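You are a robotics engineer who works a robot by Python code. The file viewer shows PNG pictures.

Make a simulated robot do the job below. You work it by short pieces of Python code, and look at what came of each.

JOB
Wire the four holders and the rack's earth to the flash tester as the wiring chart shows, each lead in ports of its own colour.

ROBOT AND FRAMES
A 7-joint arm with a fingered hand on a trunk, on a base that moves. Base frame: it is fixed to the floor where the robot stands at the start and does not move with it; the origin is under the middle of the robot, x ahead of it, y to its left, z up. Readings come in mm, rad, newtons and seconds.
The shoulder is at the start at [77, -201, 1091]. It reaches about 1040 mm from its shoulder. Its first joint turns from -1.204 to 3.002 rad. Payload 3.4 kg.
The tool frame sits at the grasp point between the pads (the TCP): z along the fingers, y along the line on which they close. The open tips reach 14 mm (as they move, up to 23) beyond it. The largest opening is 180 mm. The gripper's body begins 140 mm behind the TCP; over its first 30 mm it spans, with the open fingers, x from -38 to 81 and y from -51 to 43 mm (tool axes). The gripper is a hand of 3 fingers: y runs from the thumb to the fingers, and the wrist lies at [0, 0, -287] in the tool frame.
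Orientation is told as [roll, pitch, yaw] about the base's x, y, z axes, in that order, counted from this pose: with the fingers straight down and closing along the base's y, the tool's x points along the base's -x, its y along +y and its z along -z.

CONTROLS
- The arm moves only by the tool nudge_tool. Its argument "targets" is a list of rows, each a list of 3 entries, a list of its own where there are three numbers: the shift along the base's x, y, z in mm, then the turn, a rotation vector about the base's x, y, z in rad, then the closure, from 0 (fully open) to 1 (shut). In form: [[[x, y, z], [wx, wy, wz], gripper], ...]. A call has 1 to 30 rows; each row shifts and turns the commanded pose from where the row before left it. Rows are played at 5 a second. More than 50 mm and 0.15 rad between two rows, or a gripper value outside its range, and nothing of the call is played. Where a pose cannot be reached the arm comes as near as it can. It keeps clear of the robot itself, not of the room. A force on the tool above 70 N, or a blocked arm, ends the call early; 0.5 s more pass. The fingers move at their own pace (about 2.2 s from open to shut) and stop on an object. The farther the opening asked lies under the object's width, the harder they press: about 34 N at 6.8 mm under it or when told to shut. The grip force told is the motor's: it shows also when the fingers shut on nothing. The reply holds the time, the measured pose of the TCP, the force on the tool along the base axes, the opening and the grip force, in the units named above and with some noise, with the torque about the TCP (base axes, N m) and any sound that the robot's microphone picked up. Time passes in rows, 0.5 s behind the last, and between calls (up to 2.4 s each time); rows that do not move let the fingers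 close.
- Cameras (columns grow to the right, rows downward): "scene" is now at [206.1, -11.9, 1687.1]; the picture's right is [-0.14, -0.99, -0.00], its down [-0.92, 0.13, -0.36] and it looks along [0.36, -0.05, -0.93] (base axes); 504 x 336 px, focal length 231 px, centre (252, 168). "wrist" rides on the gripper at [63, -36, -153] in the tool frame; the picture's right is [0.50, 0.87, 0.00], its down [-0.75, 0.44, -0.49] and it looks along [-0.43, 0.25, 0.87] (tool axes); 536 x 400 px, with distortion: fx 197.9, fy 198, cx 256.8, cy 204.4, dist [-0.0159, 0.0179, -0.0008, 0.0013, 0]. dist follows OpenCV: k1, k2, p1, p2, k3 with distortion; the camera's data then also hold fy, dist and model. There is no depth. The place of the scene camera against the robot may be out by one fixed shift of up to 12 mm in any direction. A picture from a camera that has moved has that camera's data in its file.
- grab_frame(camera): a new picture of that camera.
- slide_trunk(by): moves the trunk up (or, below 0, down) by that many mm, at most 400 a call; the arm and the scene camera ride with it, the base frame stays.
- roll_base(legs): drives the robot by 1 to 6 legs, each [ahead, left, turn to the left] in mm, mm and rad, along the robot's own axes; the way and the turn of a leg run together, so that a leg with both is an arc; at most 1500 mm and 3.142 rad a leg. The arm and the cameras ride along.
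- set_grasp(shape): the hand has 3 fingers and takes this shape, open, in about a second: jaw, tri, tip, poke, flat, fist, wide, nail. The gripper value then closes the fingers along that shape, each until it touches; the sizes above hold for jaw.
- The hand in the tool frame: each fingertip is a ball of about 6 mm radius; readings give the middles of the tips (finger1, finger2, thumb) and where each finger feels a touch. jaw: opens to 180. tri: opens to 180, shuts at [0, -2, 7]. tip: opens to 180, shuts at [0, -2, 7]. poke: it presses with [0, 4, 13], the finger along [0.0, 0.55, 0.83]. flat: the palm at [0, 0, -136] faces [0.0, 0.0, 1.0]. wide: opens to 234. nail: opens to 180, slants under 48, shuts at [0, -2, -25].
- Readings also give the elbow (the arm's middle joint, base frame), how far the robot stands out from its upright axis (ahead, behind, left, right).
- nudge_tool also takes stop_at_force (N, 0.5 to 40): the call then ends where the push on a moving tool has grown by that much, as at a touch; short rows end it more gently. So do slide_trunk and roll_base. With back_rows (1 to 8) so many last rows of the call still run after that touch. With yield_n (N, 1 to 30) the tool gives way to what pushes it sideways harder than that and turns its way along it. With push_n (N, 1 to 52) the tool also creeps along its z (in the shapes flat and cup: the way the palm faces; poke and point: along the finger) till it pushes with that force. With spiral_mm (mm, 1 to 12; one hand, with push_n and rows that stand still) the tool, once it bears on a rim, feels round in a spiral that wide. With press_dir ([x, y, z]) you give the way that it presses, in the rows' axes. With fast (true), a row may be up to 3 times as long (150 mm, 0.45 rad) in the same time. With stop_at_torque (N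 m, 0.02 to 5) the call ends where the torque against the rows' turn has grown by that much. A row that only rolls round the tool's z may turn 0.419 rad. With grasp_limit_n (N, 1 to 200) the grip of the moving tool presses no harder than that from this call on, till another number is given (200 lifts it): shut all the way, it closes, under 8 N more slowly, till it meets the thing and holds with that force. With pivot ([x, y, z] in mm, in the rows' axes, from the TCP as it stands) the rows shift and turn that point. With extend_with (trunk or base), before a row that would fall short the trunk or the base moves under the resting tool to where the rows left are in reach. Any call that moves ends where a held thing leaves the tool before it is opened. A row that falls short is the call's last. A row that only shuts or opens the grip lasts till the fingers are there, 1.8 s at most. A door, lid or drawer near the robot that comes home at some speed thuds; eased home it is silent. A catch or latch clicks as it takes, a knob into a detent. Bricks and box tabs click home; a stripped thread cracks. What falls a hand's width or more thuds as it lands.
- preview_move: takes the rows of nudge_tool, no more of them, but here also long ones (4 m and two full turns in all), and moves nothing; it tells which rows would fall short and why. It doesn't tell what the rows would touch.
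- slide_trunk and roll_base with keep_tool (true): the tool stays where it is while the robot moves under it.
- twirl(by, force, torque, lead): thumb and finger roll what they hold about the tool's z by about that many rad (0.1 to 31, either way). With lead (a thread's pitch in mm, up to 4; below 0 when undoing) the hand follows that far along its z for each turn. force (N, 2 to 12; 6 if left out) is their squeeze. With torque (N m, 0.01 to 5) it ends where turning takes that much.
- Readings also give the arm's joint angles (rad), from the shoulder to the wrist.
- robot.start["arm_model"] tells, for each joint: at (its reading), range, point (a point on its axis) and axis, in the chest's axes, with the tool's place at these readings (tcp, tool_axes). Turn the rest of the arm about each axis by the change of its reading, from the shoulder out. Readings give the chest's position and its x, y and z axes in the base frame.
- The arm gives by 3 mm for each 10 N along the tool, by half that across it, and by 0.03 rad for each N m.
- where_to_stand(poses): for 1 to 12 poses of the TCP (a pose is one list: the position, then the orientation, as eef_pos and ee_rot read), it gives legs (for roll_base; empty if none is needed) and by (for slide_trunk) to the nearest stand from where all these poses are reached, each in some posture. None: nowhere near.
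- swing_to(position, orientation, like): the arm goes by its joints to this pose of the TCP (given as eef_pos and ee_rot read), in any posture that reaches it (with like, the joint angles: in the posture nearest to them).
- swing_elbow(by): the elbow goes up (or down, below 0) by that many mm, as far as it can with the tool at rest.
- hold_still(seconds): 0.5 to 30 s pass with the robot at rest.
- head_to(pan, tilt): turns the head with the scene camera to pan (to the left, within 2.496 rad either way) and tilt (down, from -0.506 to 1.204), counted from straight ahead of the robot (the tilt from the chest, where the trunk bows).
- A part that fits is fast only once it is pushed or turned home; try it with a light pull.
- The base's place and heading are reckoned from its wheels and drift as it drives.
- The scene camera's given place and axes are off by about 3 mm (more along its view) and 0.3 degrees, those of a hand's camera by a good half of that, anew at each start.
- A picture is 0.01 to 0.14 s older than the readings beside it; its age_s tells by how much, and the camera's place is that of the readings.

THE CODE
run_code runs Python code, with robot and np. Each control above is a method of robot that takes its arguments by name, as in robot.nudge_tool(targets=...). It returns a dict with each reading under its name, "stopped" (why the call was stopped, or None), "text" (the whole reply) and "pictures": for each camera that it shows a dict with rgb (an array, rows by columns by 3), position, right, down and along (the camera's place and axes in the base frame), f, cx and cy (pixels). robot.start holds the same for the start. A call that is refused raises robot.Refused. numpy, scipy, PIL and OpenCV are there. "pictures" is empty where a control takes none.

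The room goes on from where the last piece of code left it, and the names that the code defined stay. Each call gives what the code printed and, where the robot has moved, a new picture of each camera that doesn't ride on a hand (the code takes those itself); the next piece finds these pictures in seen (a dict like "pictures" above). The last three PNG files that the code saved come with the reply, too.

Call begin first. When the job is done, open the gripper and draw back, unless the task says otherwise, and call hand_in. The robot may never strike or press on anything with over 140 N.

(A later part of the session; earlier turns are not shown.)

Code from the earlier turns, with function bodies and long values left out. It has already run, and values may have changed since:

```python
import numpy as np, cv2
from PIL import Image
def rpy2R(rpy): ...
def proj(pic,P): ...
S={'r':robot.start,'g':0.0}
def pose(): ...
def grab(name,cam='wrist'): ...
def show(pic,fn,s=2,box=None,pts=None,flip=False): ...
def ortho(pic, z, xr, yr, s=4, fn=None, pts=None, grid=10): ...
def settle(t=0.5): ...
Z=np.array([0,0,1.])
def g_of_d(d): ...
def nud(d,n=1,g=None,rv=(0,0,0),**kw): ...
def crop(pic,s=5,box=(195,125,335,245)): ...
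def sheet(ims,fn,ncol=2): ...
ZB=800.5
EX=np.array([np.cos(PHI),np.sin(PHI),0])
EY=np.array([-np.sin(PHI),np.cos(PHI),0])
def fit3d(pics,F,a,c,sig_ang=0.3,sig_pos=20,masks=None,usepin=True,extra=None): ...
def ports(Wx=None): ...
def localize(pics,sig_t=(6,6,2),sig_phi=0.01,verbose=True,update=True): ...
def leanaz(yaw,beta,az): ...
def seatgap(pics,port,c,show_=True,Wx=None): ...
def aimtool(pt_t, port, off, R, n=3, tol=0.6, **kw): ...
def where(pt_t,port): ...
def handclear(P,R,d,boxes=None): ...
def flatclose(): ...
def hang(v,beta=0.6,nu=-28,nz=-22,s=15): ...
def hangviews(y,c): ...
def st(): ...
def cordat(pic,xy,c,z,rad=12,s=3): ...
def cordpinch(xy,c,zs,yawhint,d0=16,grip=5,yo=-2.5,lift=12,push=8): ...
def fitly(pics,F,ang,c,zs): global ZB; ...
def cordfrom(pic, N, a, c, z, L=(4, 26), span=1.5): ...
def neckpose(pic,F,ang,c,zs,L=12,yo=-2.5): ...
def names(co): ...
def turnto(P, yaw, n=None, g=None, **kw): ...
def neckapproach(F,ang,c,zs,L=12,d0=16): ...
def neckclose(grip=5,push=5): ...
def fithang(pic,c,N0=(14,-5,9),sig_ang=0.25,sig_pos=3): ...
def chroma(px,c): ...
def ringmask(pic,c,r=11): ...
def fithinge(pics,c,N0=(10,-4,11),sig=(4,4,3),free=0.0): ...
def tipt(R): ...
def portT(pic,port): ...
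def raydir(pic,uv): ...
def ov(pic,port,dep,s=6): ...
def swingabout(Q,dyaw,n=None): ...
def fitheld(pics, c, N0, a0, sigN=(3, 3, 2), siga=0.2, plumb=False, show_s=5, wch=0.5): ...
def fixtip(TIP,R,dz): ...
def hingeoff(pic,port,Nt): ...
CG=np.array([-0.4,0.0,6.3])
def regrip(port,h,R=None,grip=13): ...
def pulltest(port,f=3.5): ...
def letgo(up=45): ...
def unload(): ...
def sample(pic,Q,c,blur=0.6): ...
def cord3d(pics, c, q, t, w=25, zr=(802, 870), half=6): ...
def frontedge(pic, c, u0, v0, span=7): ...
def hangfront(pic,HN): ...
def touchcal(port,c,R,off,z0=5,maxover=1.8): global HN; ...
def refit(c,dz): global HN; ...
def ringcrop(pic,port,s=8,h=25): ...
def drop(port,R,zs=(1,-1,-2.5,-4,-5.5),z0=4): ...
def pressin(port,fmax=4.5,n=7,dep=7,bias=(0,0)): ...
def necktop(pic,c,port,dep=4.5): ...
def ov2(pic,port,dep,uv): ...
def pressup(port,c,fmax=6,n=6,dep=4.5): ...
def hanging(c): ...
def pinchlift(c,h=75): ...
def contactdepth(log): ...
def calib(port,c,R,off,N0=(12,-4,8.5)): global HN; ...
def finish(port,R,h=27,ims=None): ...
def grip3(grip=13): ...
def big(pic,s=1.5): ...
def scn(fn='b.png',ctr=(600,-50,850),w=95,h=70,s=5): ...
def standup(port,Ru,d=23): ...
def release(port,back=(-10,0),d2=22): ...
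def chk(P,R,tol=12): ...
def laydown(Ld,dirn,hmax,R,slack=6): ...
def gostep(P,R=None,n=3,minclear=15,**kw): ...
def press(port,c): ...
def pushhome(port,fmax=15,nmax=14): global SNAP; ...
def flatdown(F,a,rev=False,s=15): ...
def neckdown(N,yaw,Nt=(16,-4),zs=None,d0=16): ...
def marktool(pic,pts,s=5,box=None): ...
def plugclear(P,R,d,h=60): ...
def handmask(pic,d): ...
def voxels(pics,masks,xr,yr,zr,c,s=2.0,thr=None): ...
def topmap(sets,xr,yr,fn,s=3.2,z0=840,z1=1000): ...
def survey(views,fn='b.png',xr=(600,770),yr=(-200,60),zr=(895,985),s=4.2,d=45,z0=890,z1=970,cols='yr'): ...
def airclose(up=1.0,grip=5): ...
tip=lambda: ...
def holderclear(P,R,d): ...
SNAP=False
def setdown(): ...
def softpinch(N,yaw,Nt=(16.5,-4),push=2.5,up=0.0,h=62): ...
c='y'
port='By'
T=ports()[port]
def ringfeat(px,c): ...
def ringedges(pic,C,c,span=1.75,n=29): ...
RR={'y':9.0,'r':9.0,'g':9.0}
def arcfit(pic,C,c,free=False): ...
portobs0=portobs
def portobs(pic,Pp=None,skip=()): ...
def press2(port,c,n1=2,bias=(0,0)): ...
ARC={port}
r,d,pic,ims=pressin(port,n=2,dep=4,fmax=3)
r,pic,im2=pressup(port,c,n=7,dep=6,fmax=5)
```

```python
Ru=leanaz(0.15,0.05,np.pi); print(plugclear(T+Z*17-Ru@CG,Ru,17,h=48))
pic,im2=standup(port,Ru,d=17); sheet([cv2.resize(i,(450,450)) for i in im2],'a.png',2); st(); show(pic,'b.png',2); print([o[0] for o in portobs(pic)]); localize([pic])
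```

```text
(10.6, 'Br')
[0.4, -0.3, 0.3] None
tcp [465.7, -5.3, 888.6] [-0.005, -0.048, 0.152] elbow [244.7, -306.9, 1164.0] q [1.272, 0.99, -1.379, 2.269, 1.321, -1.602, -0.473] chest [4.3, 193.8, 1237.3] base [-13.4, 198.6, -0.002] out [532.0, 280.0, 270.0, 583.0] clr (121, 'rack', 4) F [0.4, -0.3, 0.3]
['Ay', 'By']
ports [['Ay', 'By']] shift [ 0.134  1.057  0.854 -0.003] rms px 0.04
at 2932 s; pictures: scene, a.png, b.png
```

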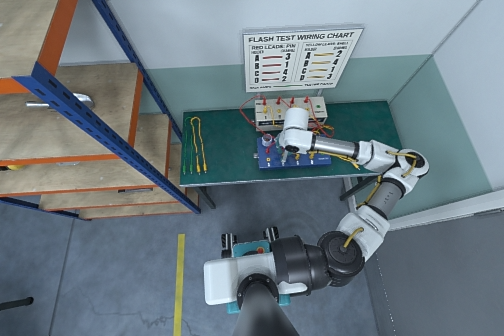

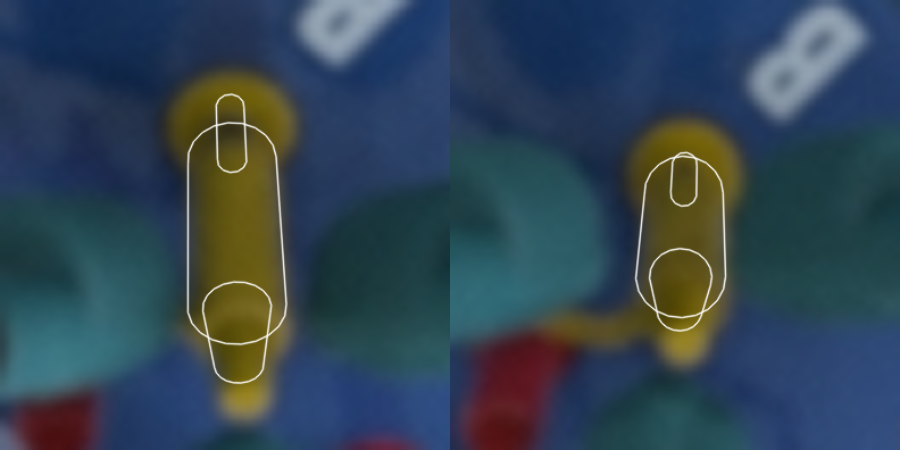

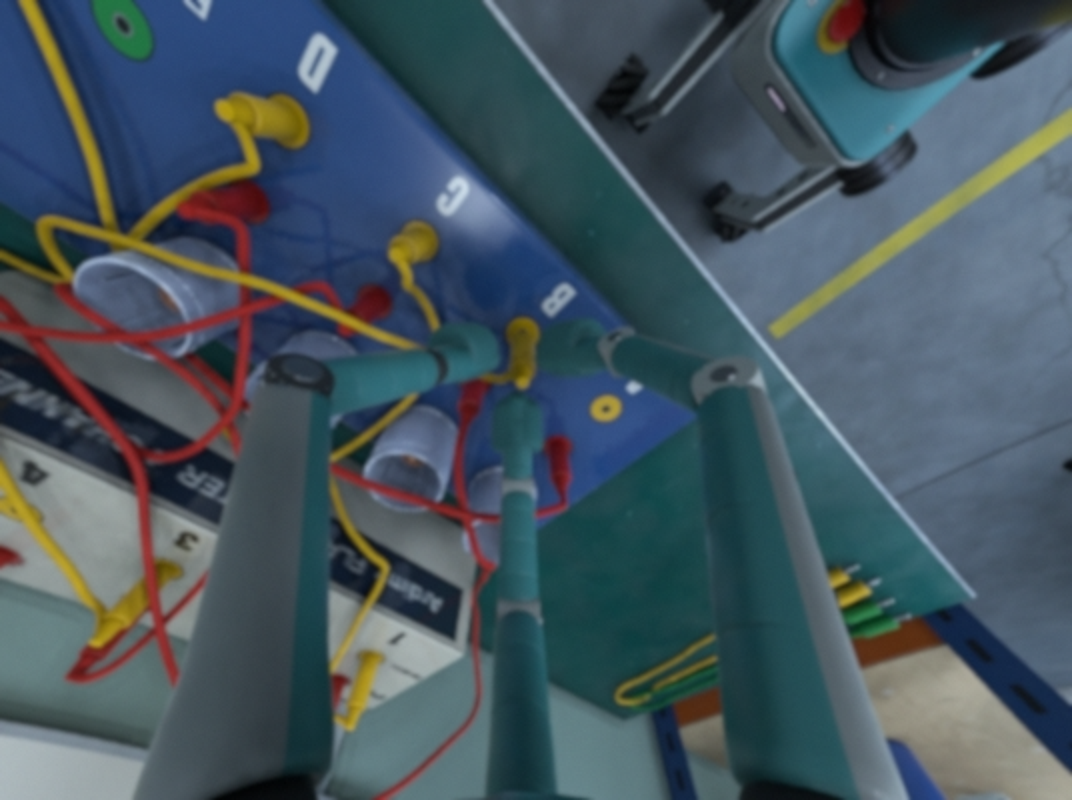

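```python
def finish2(port,R,o=(0,0),h=27,d0=18):
    global SNAP
    SNAP=False; ims=[]; o=np.array([o[0],o[1],0.])
    nud([0,0,0],2,g=g_of_d(d0)); d,pic=aimtool(CG,port,Z*39+o,R,n=2); d,pic=aimtool(CG,port,Z*h+o,R,n=3); d,pic=aimtool(CG,port,Z*h,R,n=2); ims.append(crop(pic,5,(220,140,300,220))); print(d.round(1),S['r']['force'])
    if np.linalg.norm(d)>2.5 or np.linalg.norm(S['r']['force'])>3: return False,ims
    r,ok,im=grip3(); ims.append(im)
    if not ok: return False,ims
    r,d0_,d,pic=pushhome(port); ims.append(crop(pic,5,(220,140,300,220))); return True,ims
ok,ims=finish2(port,Ru,o=(1.6,1.2)); print(ok,SNAP); sheet([cv2.resize(i,(400,400)) for i in ims],'a.png',3)
if ok and SNAP:
    r=release(port,back=(-8,0),d2=20); pic=grab('w'); show(pic,'b.png',2); sheet(seatgap([pic],port,c),'c.png',2)
st()
```

```text
[-0.1 -0.2 -0.5] [-0.1, -0.4, -0.3]
F [0.4, -0.2, -1.0] w 7.8 gf 9.2 tips [[8, 5, 7], [-9, 6, 7], [-1, -9, 7]] touch [[5.2, 3.8, 7.9], [-5.8, 2.7, 7.2], [0.3, -5.2, 6.6]] 
start [-0.1 -0.4 26.1] [-0.7, 0.0, 0.1]
25.6/3.2 24.2/4.3 21.9/4.7 20.3/6.7 20.1/9.6 16.0/8.8* 14.8/10.4 13.5/14.7 12.7/17.7 snap True side [-0.9, 0.2] [ 0.3 -0.6]
True True
[0.1, 0.9, -0.4] 
[0.0, 0.1, 0.4] 
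[0.1, 0.3, 0.3] 
tcp [452.8, -5.8, 939.4] [-0.005, -0.05, 0.15] elbow [244.3, -312.7, 1186.9] q [1.358, 1.016, -1.321, 2.334, 1.445, -1.674, -0.435] chest [3.0, 194.5, 1235.0] base [-13.5, 198.6, -0.002] out [520.0, 280.0, 270.0, 590.0] clr (172, 'rack', 4) F [0.1, 0.3, 0.3]
at 2963 s; pictures: scene, a.png, b.png, c.png
```

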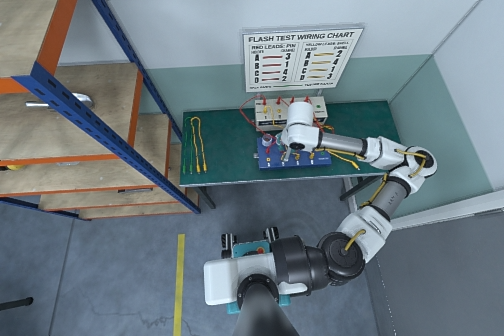

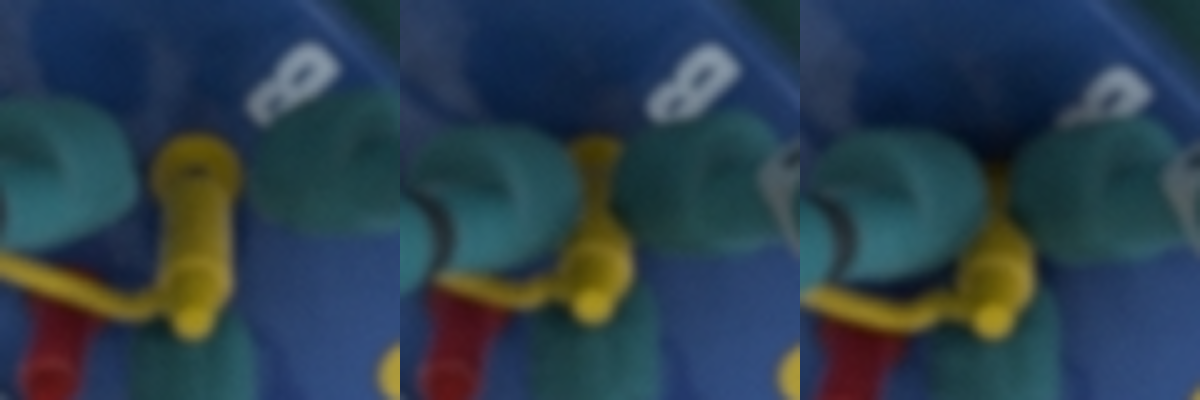

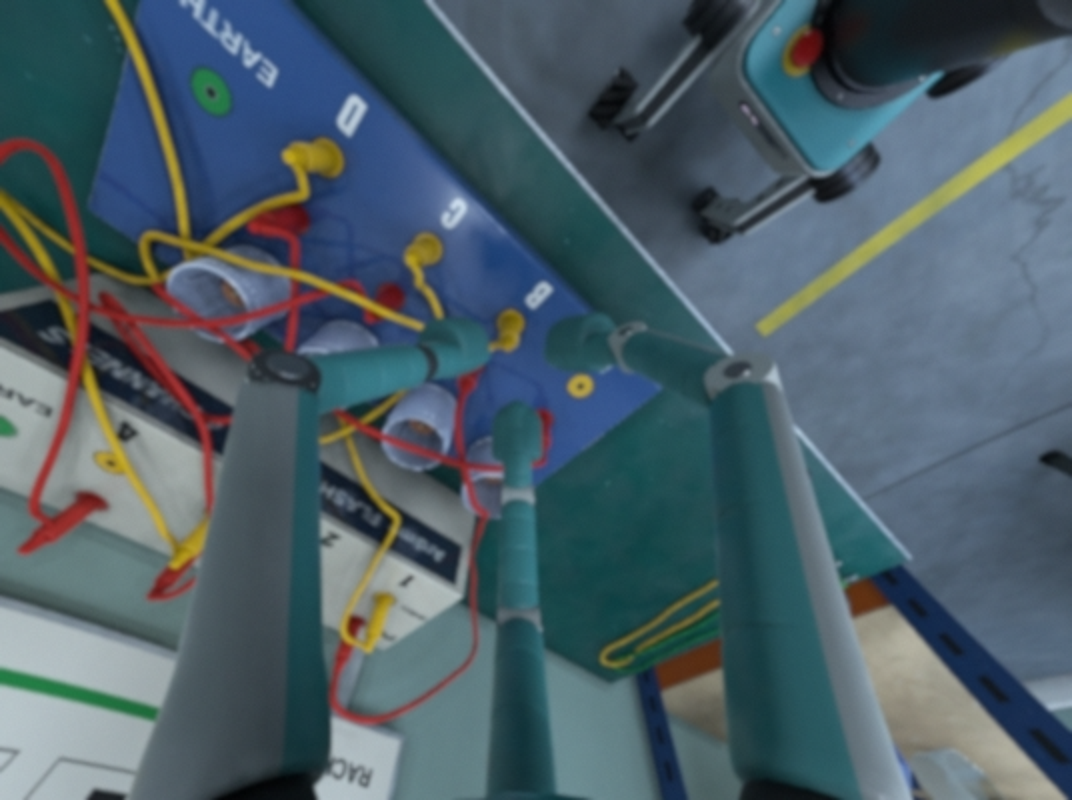

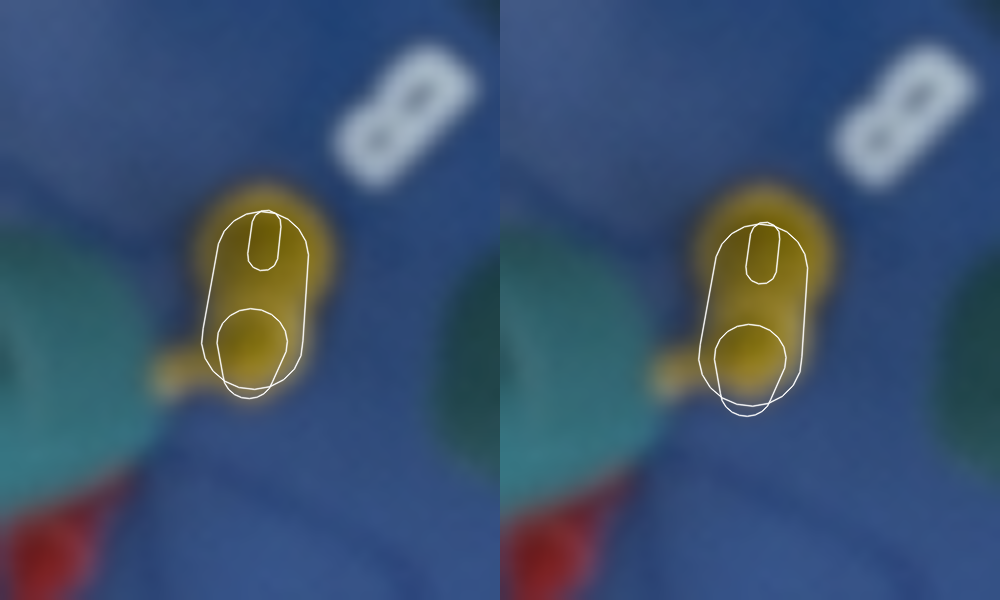

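```python
ARC=set()
r=gostep([470,-60,1010],rpy2R([0,0,0.2]),n=1,step=25,g=g_of_d(40)); r=gostep([510,-290,990],rpy2R([0,0,0.6]),n=2,step=30); settle(0.5); pa=grab('v')
r=gostep([500,-350,900],rpy2R([0,0,1.0]),n=1,step=25); settle(0.5); pic=grab('v'); ortho(pic,ZB+6,(370,570),(-470,-230),s=4.5,fn='a.png'); show(pic,'b.png',2); scn('c.png',(540,-200,850),85,65,6); st()
```

```text
tcp [502.9, -351.0, 900.6] [-0.007, -0.001, 0.993] elbow [131.9, -370.3, 1200.8] q [1.244, 1.344, -1.246, 1.703, 1.475, -1.543, -2.222] chest [3.5, 191.7, 1234.4] base [-13.5, 198.6, -0.002] out [590.0, 280.0, 270.0, 648.0] clr (172, 'sidewall', 0) F [-0.6, -0.8, -0.4]
at 2970 s; pictures: scene, a.png, b.png, c.png
```

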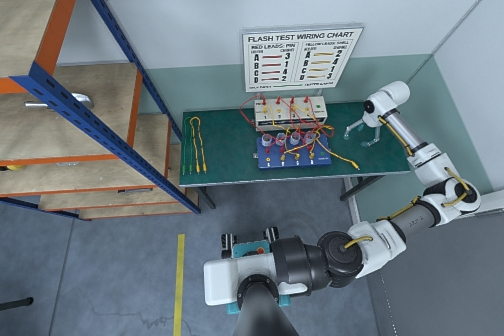

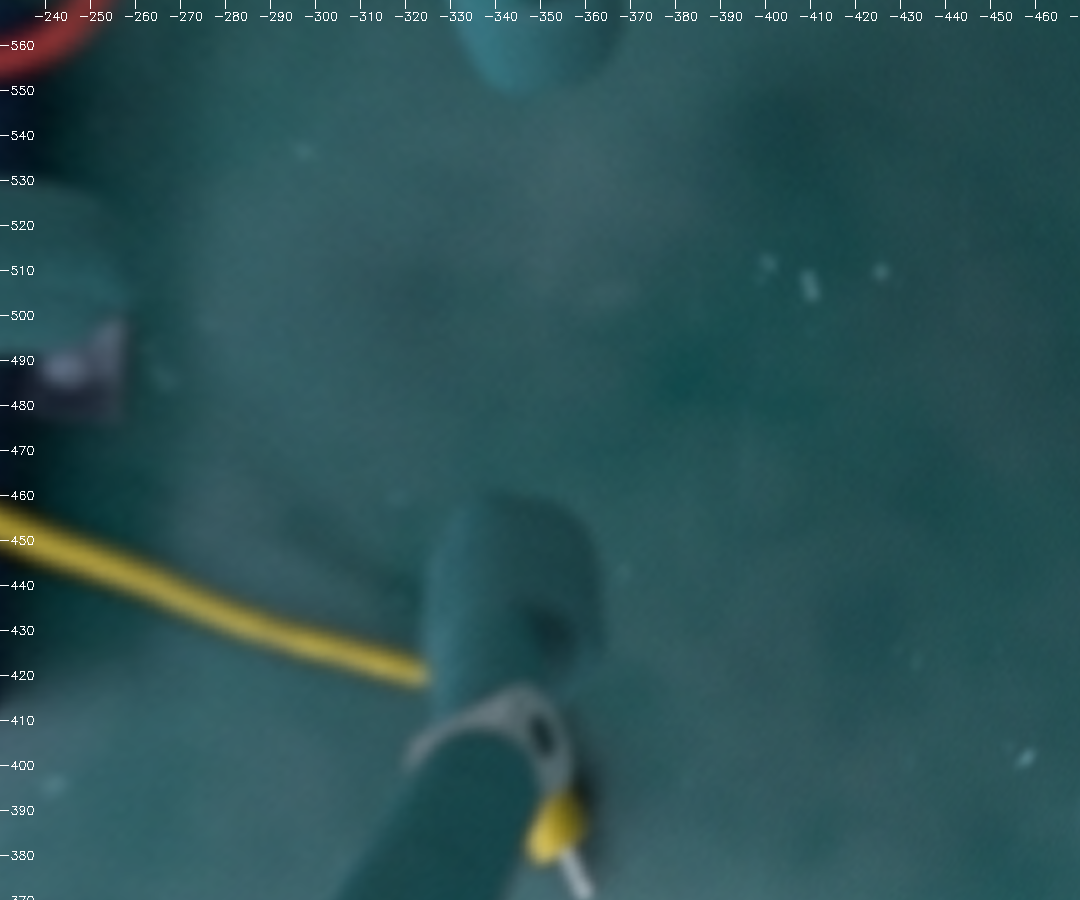

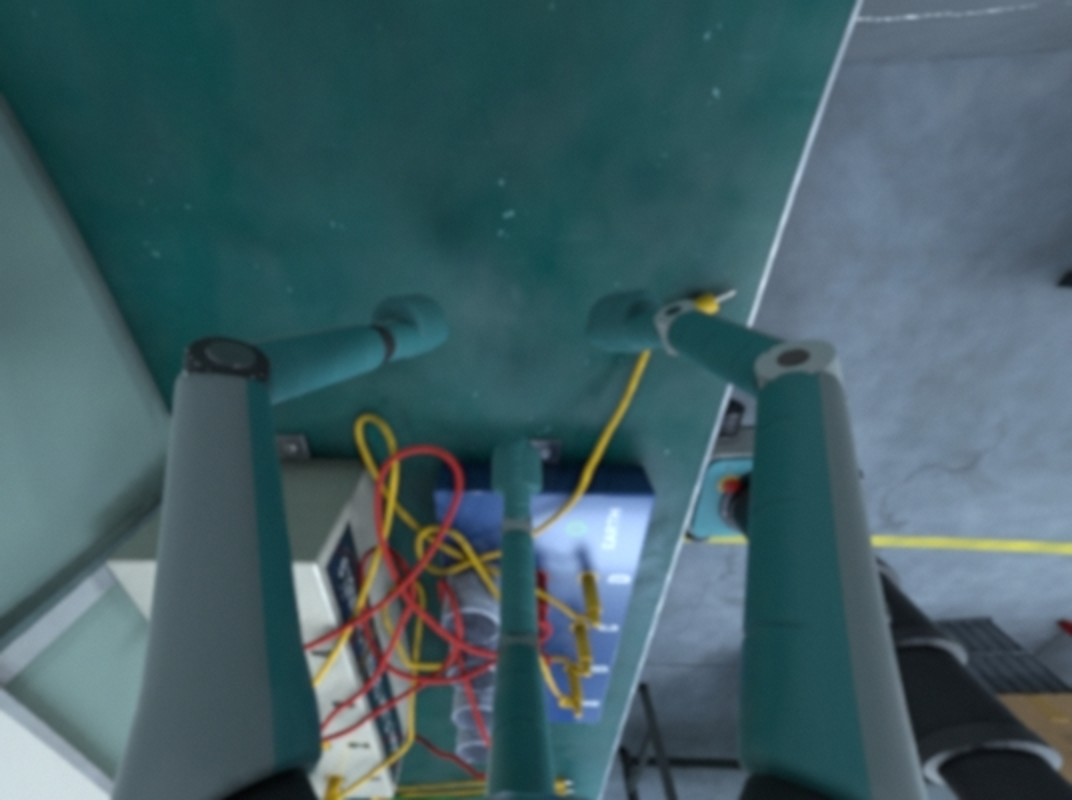

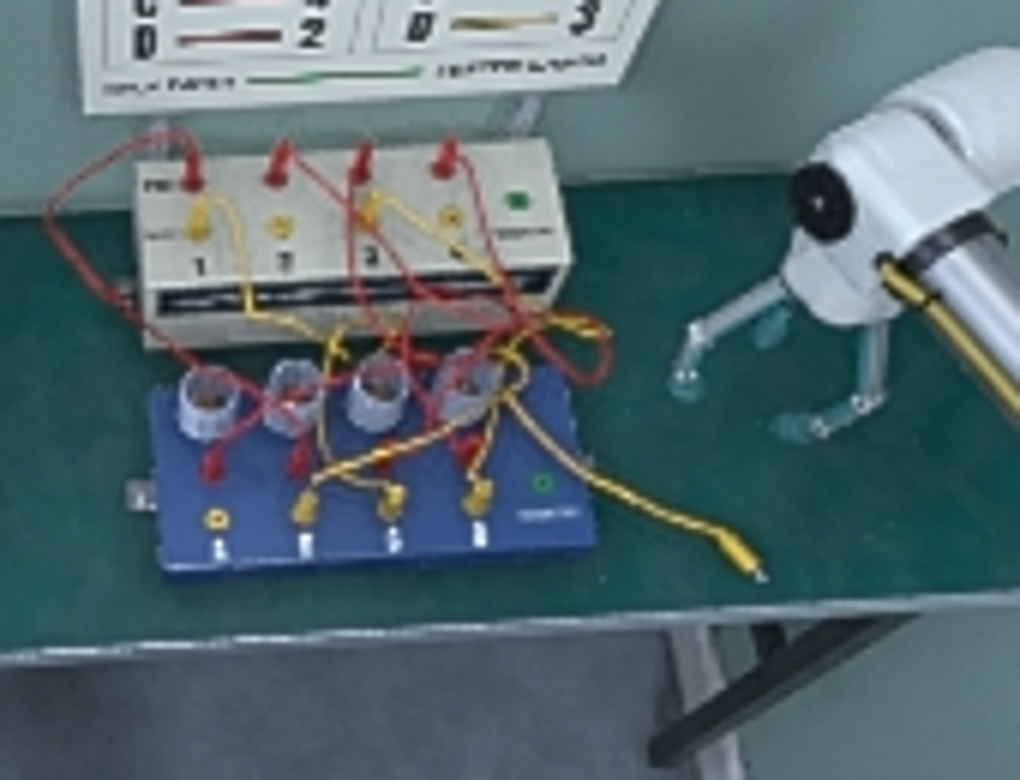

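```python
r=gostep([450,-305,885],rpy2R([0,0,1.15]),n=1,step=20); settle(0.5); pa=grab('v'); r=gostep([400,-290,885],rpy2R([0,0,1.15]),n=1,step=20); settle(0.5); pb=grab('v')
F,a,x,e=fitly([pa,pb],[381,-354],-2.7,'y',ZB); print(F,x[2],e); F3,a3,e3=fit3d([pa,pb],F,a,'y'); N=F3-40*a3; print(F3,a3,e3,N)
t=np.array([-np.cos(1.25),-np.sin(1.25),0])
for s_ in (6,12,18,24,32): print(s_,cord3d([pa,pb],'y',(N-t*s_)[:2],t,w=8,zr=(801,835)))
ortho(pb,ZB+7,(355,470),(-380,-270),s=7,fn='a.png',pts=[F,N]); sheet([pa['rgb'],pb['rgb']],'b.png',2); st()
```

```text
[ 383.104 -354.337  807.003] -2.683013979992721 0.5011895715689072
[ 384.957 -354.938  816.063] [-0.896 -0.443 -0.02 ] 0.4205717511726092 [ 420.809 -337.219  816.856]
6 (array([ 420.659, -330.846,  816.236]), np.float64(0.2506351075004377))
12 (array([ 422.665, -325.19 ,  816.888]), np.float64(0.2449927844130446))
18 (array([ 424.844, -319.592,  819.129]), np.float64(0.23528594709018602))
24 (array([ 426.854, -313.937,  819.41 ]), np.float64(0.23507192058948942))
32 (array([ 429.517, -306.392,  820.135]), np.float64(0.22974975751805923))
tcp [400.0, -289.6, 885.0] [0.001, -0.003, 1.152] elbow [47.6, -386.3, 1231.3] q [1.14, 1.58, -1.265, 2.133, 1.48, -1.426, -2.166] chest [2.9, 191.7, 1235.7] base [-13.5, 198.6, -0.002] out [492.0, 280.0, 270.0, 664.0] clr (150, 'sidewall', 1) F [0.2, 0.5, -0.7]
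at 2974 s; pictures: scene, a.png, b.png
```

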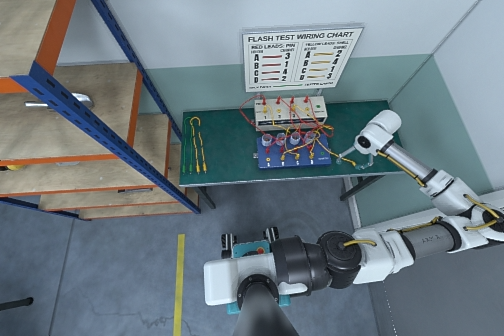

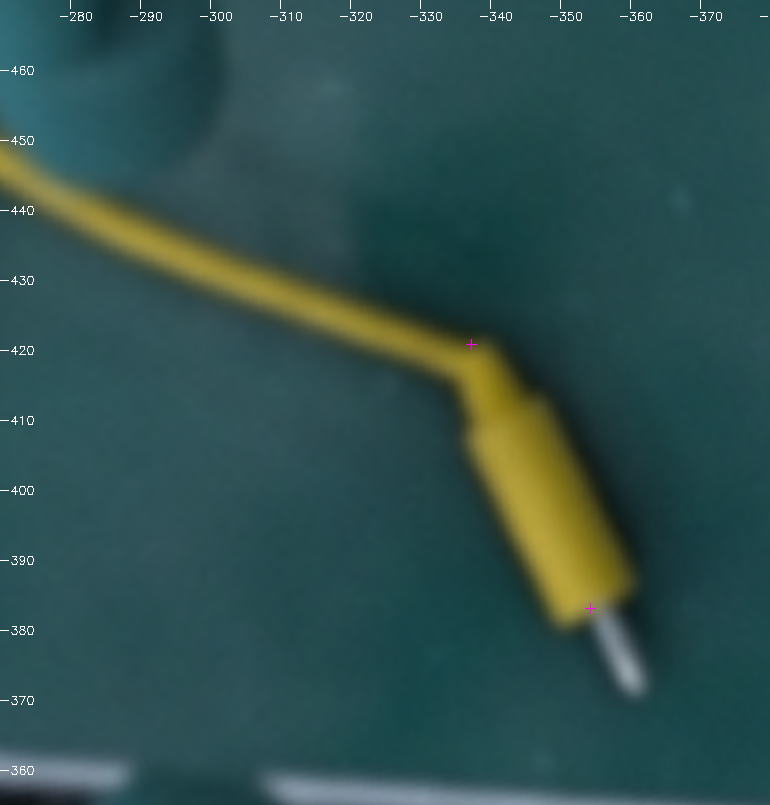

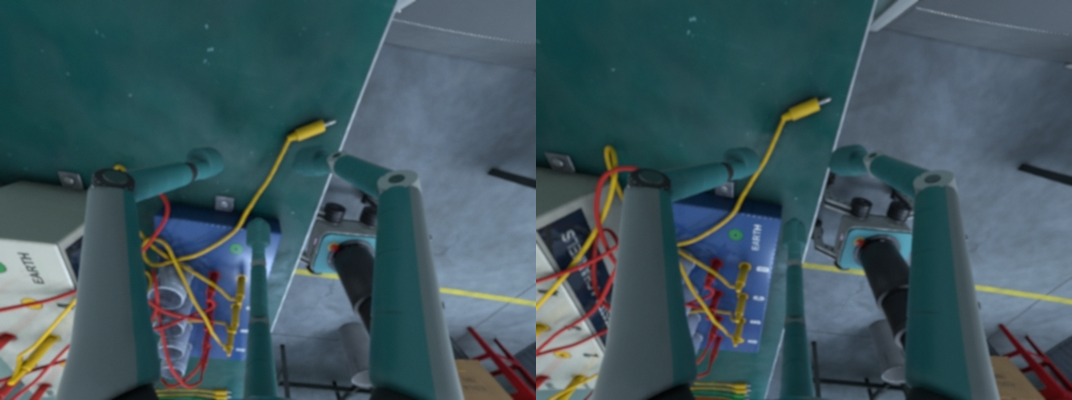

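```python
gostep([425,-318,870],rpy2R([0,0,1.15]),n=1,step=15,g=g_of_d(26)); settle(0.5); pic=grab('v'); F,a,x,e=fitly([pic],F[:2],-2.68,'y',ZB); N=F-40*a; print(F,x[2],e,N)
pic=softpinch(N,1.17,Nt=(17,-5),push=0,up=1.3); show(pic,'b.png',2); st()
```

```text
[ 381.344 -353.508  807.   ] -2.6847708052209907 0.44936409665991967 [ 417.242 -335.864  807.   ]
err [-0.669  0.368  7.45 ]
F [-1.5, 0.5, 1.8] w 19.7 gf 0.0 tips [[14, 8, 7], [-14, 8, 7], [-1, -16, 7]] touch [[14.5, 6.8, 15.4], None, [-0.9, -18.1, 14.6]] stopped in row 12: the force on the tool changed by as much as was asked; the commanded pose now lies on the row's line, as far along as the tool got
err [-0.195 -0.472 -1.427]
h 13.87285034593765
F [0.0, 0.1, 1.6] w 0.0 gf 4.6 tips [[6, 5, 7], [-5, 4, 7], [1, -5, 8]] touch [[6.2, 1.6, 14.2], None, None] 
F [-0.6, 1.1, -0.4] w 0.0 gf 5.3 tips [[6, 5, 7], [-5, 4, 7], [1, -5, 8]] touch None 
tcp [418.1, -319.1, 889.6] [0.005, 0.001, 1.169] elbow [58.1, -385.7, 1224.9] q [1.114, 1.546, -1.21, 2.023, 1.496, -1.457, -2.265] chest [3.1, 191.5, 1235.7] base [-13.5, 198.6, -0.002] out [492.0, 280.0, 270.0, 662.0] clr (152, 'sidewall', 1) F [-0.3, -0.6, -0.4]
at 2990 s; pictures: scene, a.png, b.png
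```

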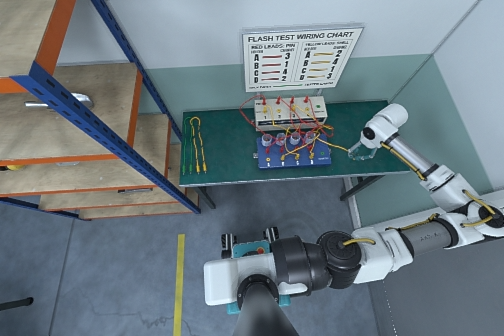

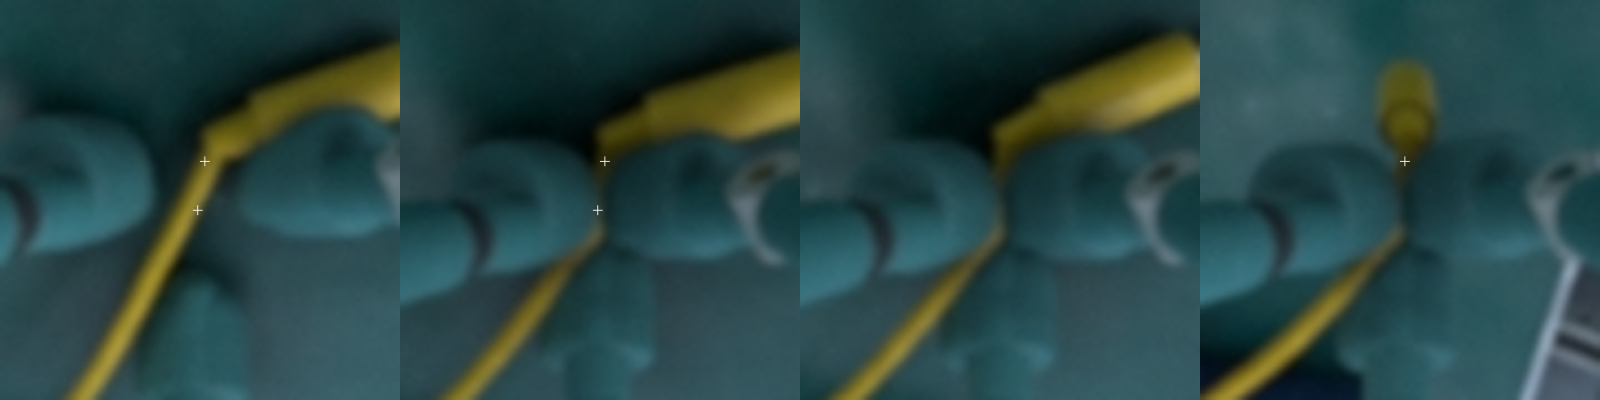

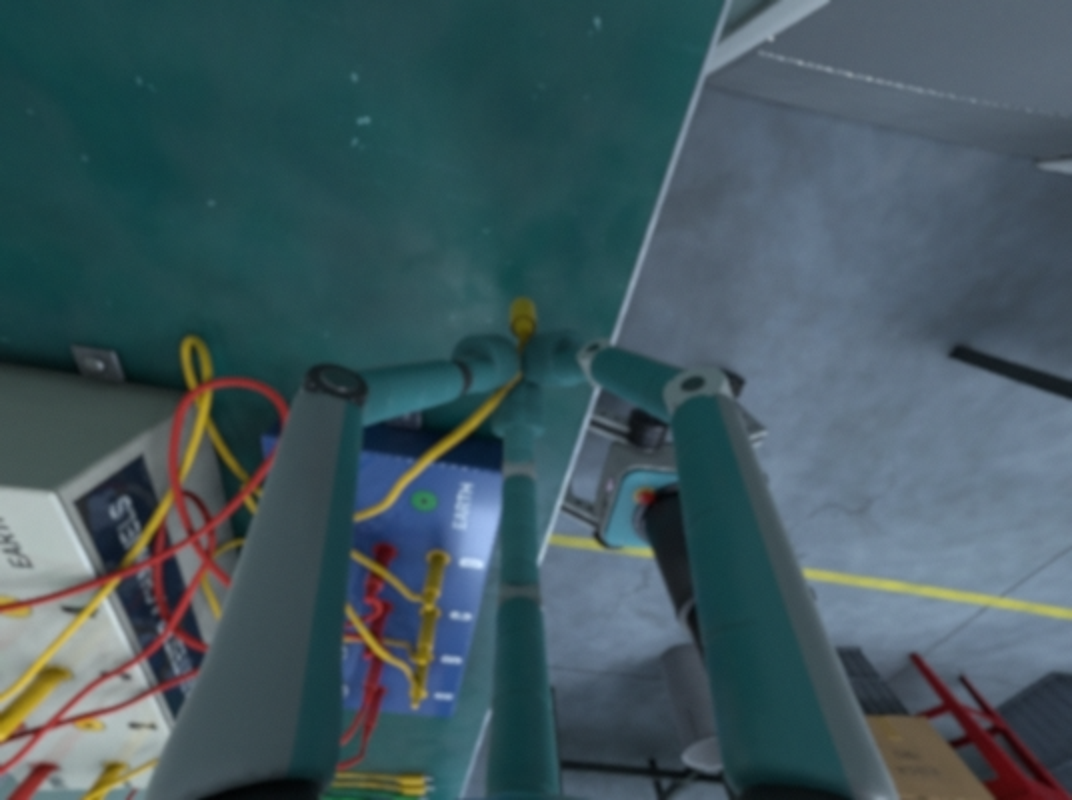

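```python
r=gostep([450,-280,1060],rpy2R([0,0,0.5]),n=2,step=13,astep=0.07,stop_at_force=2.5); scn('a.png',(540,-160,880),85,65,6)
r=gostep([540,-230,1130],rpy2R([0,0,-1.0]),n=3,step=13,astep=0.07,stop_at_force=2.5); scn('b.png',(540,-160,880),85,65,6); show(grab('w'),'c.png',2); st()
```

```text
tcp [537.3, -231.3, 1130.1] [0.007, -0.004, -0.995] elbow [210.7, -335.4, 1277.4] q [1.658, 1.117, -1.204, 1.724, 1.653, -1.972, 0.049] chest [0.7, 193.3, 1255.5] base [-13.5, 198.6, -0.002] out [608.0, 280.0, 270.0, 619.0] clr (172, 'chart', 4) F [-0.1, -0.3, 0.3]
at 3005 s; pictures: scene, a.png, b.png, c.png
```

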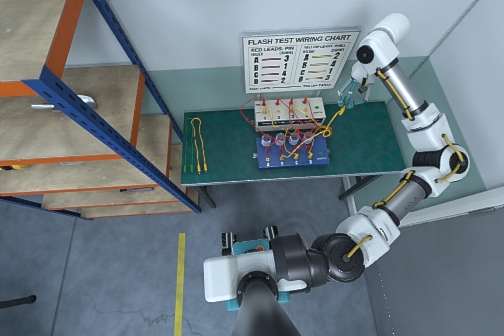

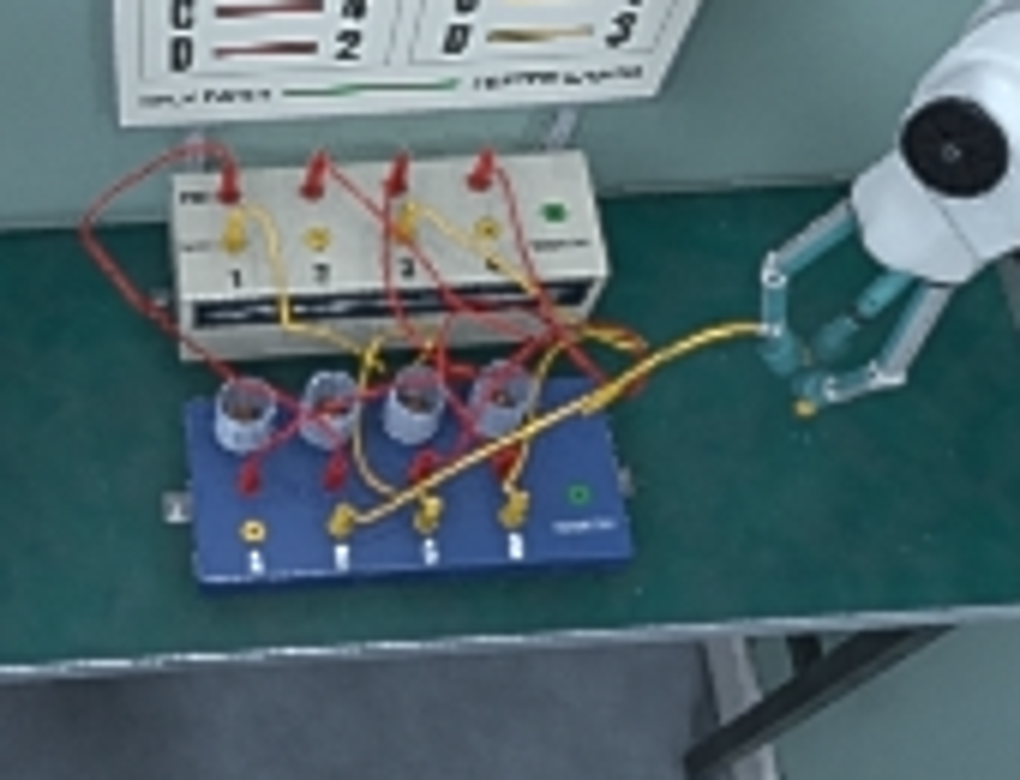

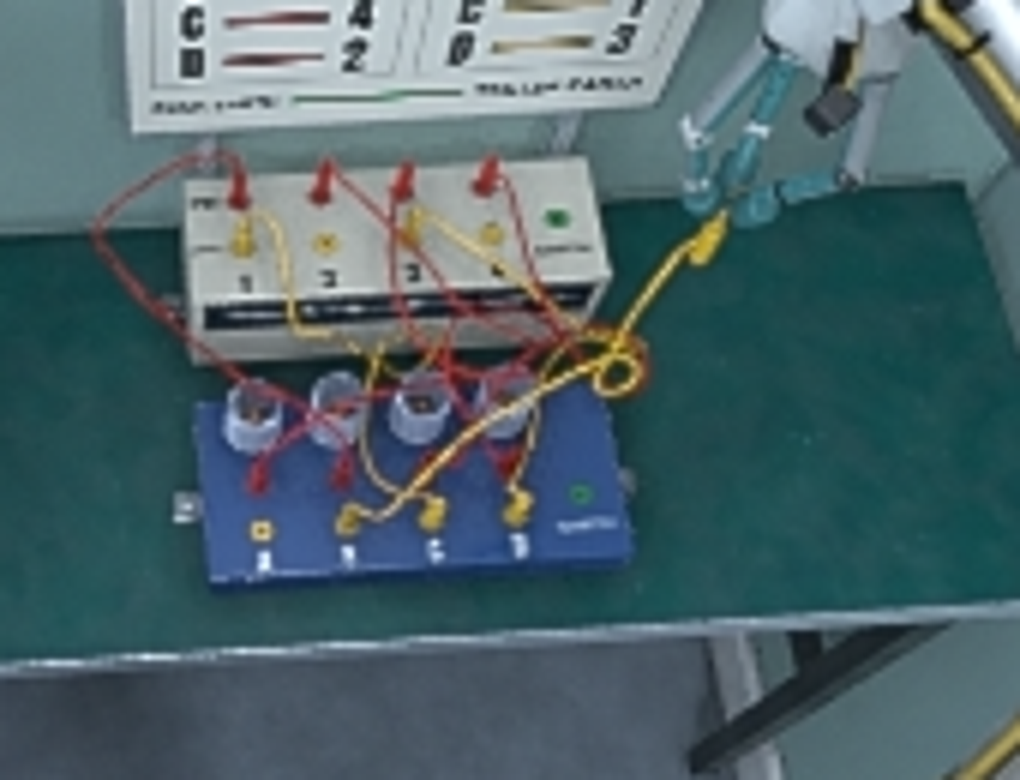

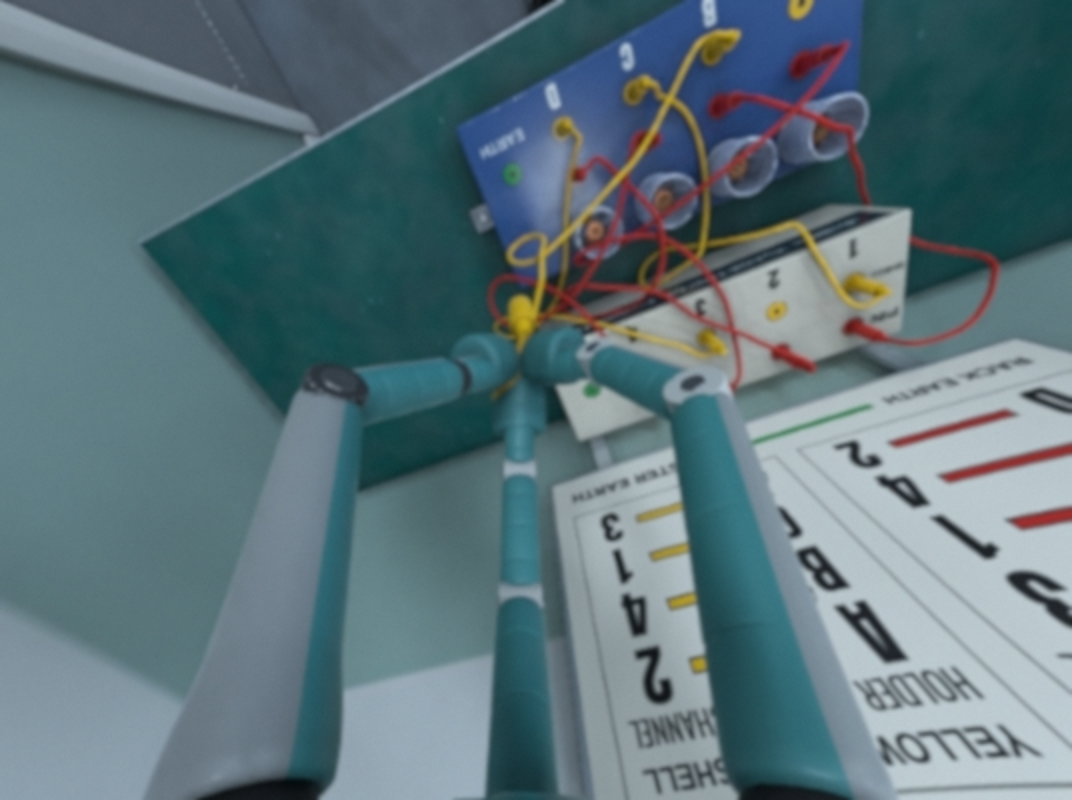

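```python
port='4y'; c='y'; T=ports()[port]; Rl=leanaz(-2.0,0.36,1.85); HN=np.array([14.5,-6,9]); off=EY*30+EX*21
for P_ in (T+Z*36-Rl@HN,T+Z*53+off-Rl@HN): print(handclear(P_,Rl,7),plugclear(P_,Rl,7,h=45))
r=gostep([630,-160,1110],leanaz(-1.9,0.25,1.9),n=2,step=12,astep=0.06,stop_at_force=2.5)
r=gostep(T+off+Z*125-Rl@HN,Rl,n=2,step=12,astep=0.05,stop_at_force=2.5); localize([grab('q')]); T=ports()[port]
r=gostep(T+off+Z*80-Rl@HN,Rl,n=1,step=8,stop_at_force=2.5); st(); show(grab('w'),'c.png',2); scn('b.png',(580,-160,880),85,65,6)
```

```text
(32.6, 'chart') (21.5, '4r')
(11.7, 'chart') (18.0, '4r')
ports [['4y', 'Rg', 'Tg']] shift [ 0.541  2.133 -1.806  0.   ] rms px 0.04
tcp [698.9, -136.5, 993.1] [0.237, -0.274, -2.034] elbow [346.0, -204.7, 1241.7] q [1.534, 0.635, -1.506, 1.388, 1.185, -1.751, 1.147] chest [1.5, 194.8, 1260.1] base [-13.5, 198.6, -0.002] out [761.0, 280.0, 270.0, 484.0] clr (29, 'chart', 3) F [-0.1, 0.3, -0.2]
at 3019 s; pictures: scene, c.png, b.png
```

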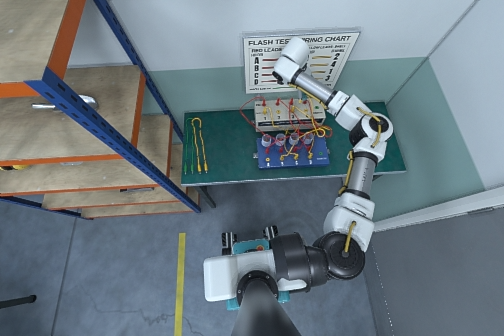

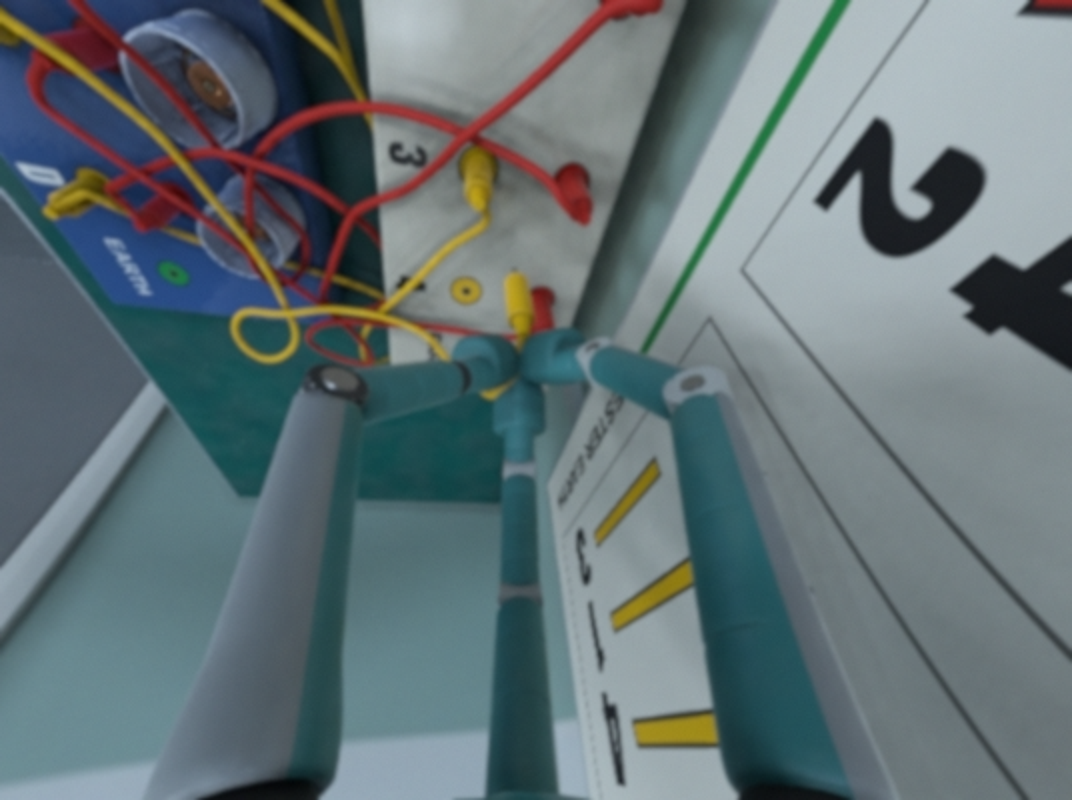

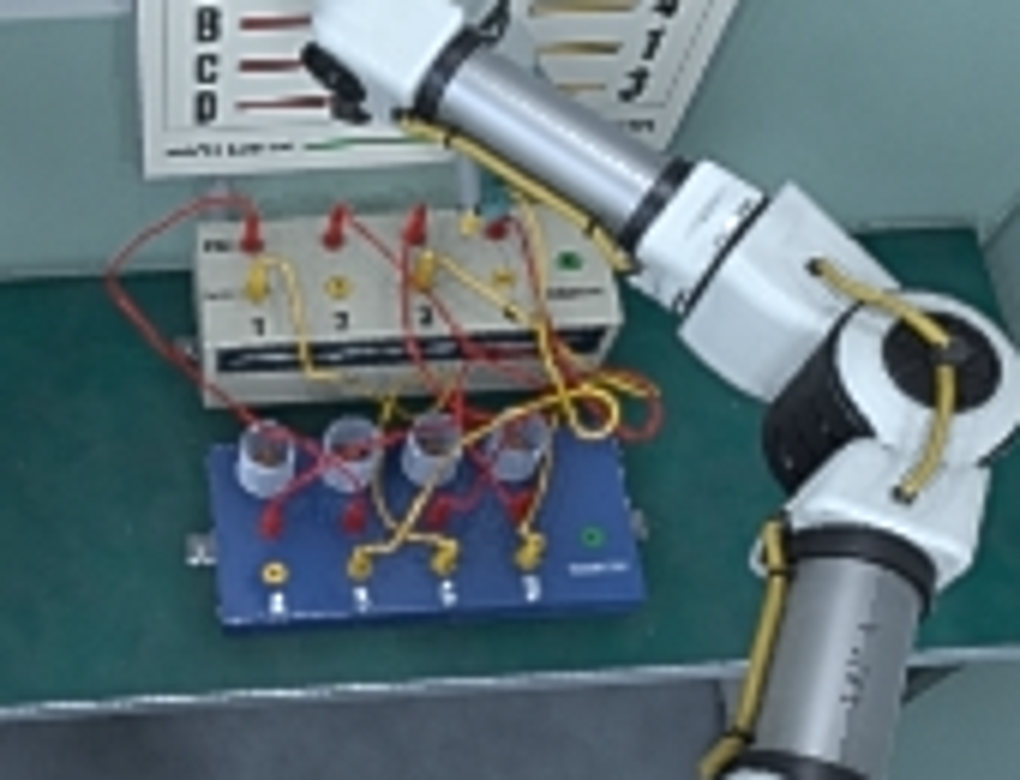

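```python
def chroma(px,c):
    px=px.astype(float); R_,G_,B_=px[...,0],px[...,1],px[...,2]
    return {'r':(R_-G_),'y':(np.minimum(R_,G_*1.1)-B_),'g':(2*G_-B_-R_)}[c]
ARC={port}; ims=calib(port,c,Rl,off,N0=tuple(HN)); sheet([cv2.resize(i,(400,400)) for i in ims],'a.png',3); localize([grab('q')])
tip=lambda: HN+pose()[1].T@(-Z*54)
d,pic=aimtool(tip(),port,Z*7,Rl,n=1,tol=1); d,pic=aimtool(tip(),port,Z*4,Rl,n=3,tol=0.5); settle(1.0); d,pic=where(tip(),port); print(d,[o[0] for o in portobs(pic)]); show(pic,'c.png',2); Image.fromarray(ov(pic,port,-4)).save('b.png')
```

```text
hinge [15.4 -6.2  9. ] 0.62
model 257.7 135.9 seen [257.2 136.6]
[ 2.15  0.02  0.2  -0.3 ]
[ 1.91  0.06  0.1  -0.5 ]
[0.55 0.18 0.1  0.3 ]
[-0.96 -0.15  0.5   1.1 ]
[-3.06 -0.48  1.6   1.  ]
contact at -0.42
hinge [15.4 -6.3  8.9] -> [15.4 -6.6  8.9] 0.61
ports [['4y', 'Rg']] shift [-0.202 -1.108  2.027 -0.002] rms px 0.02
[ 0.11  -0.523  3.366] ['Rg', '4y']
at 3036 s; pictures: scene, a.png, c.png, b.png
```

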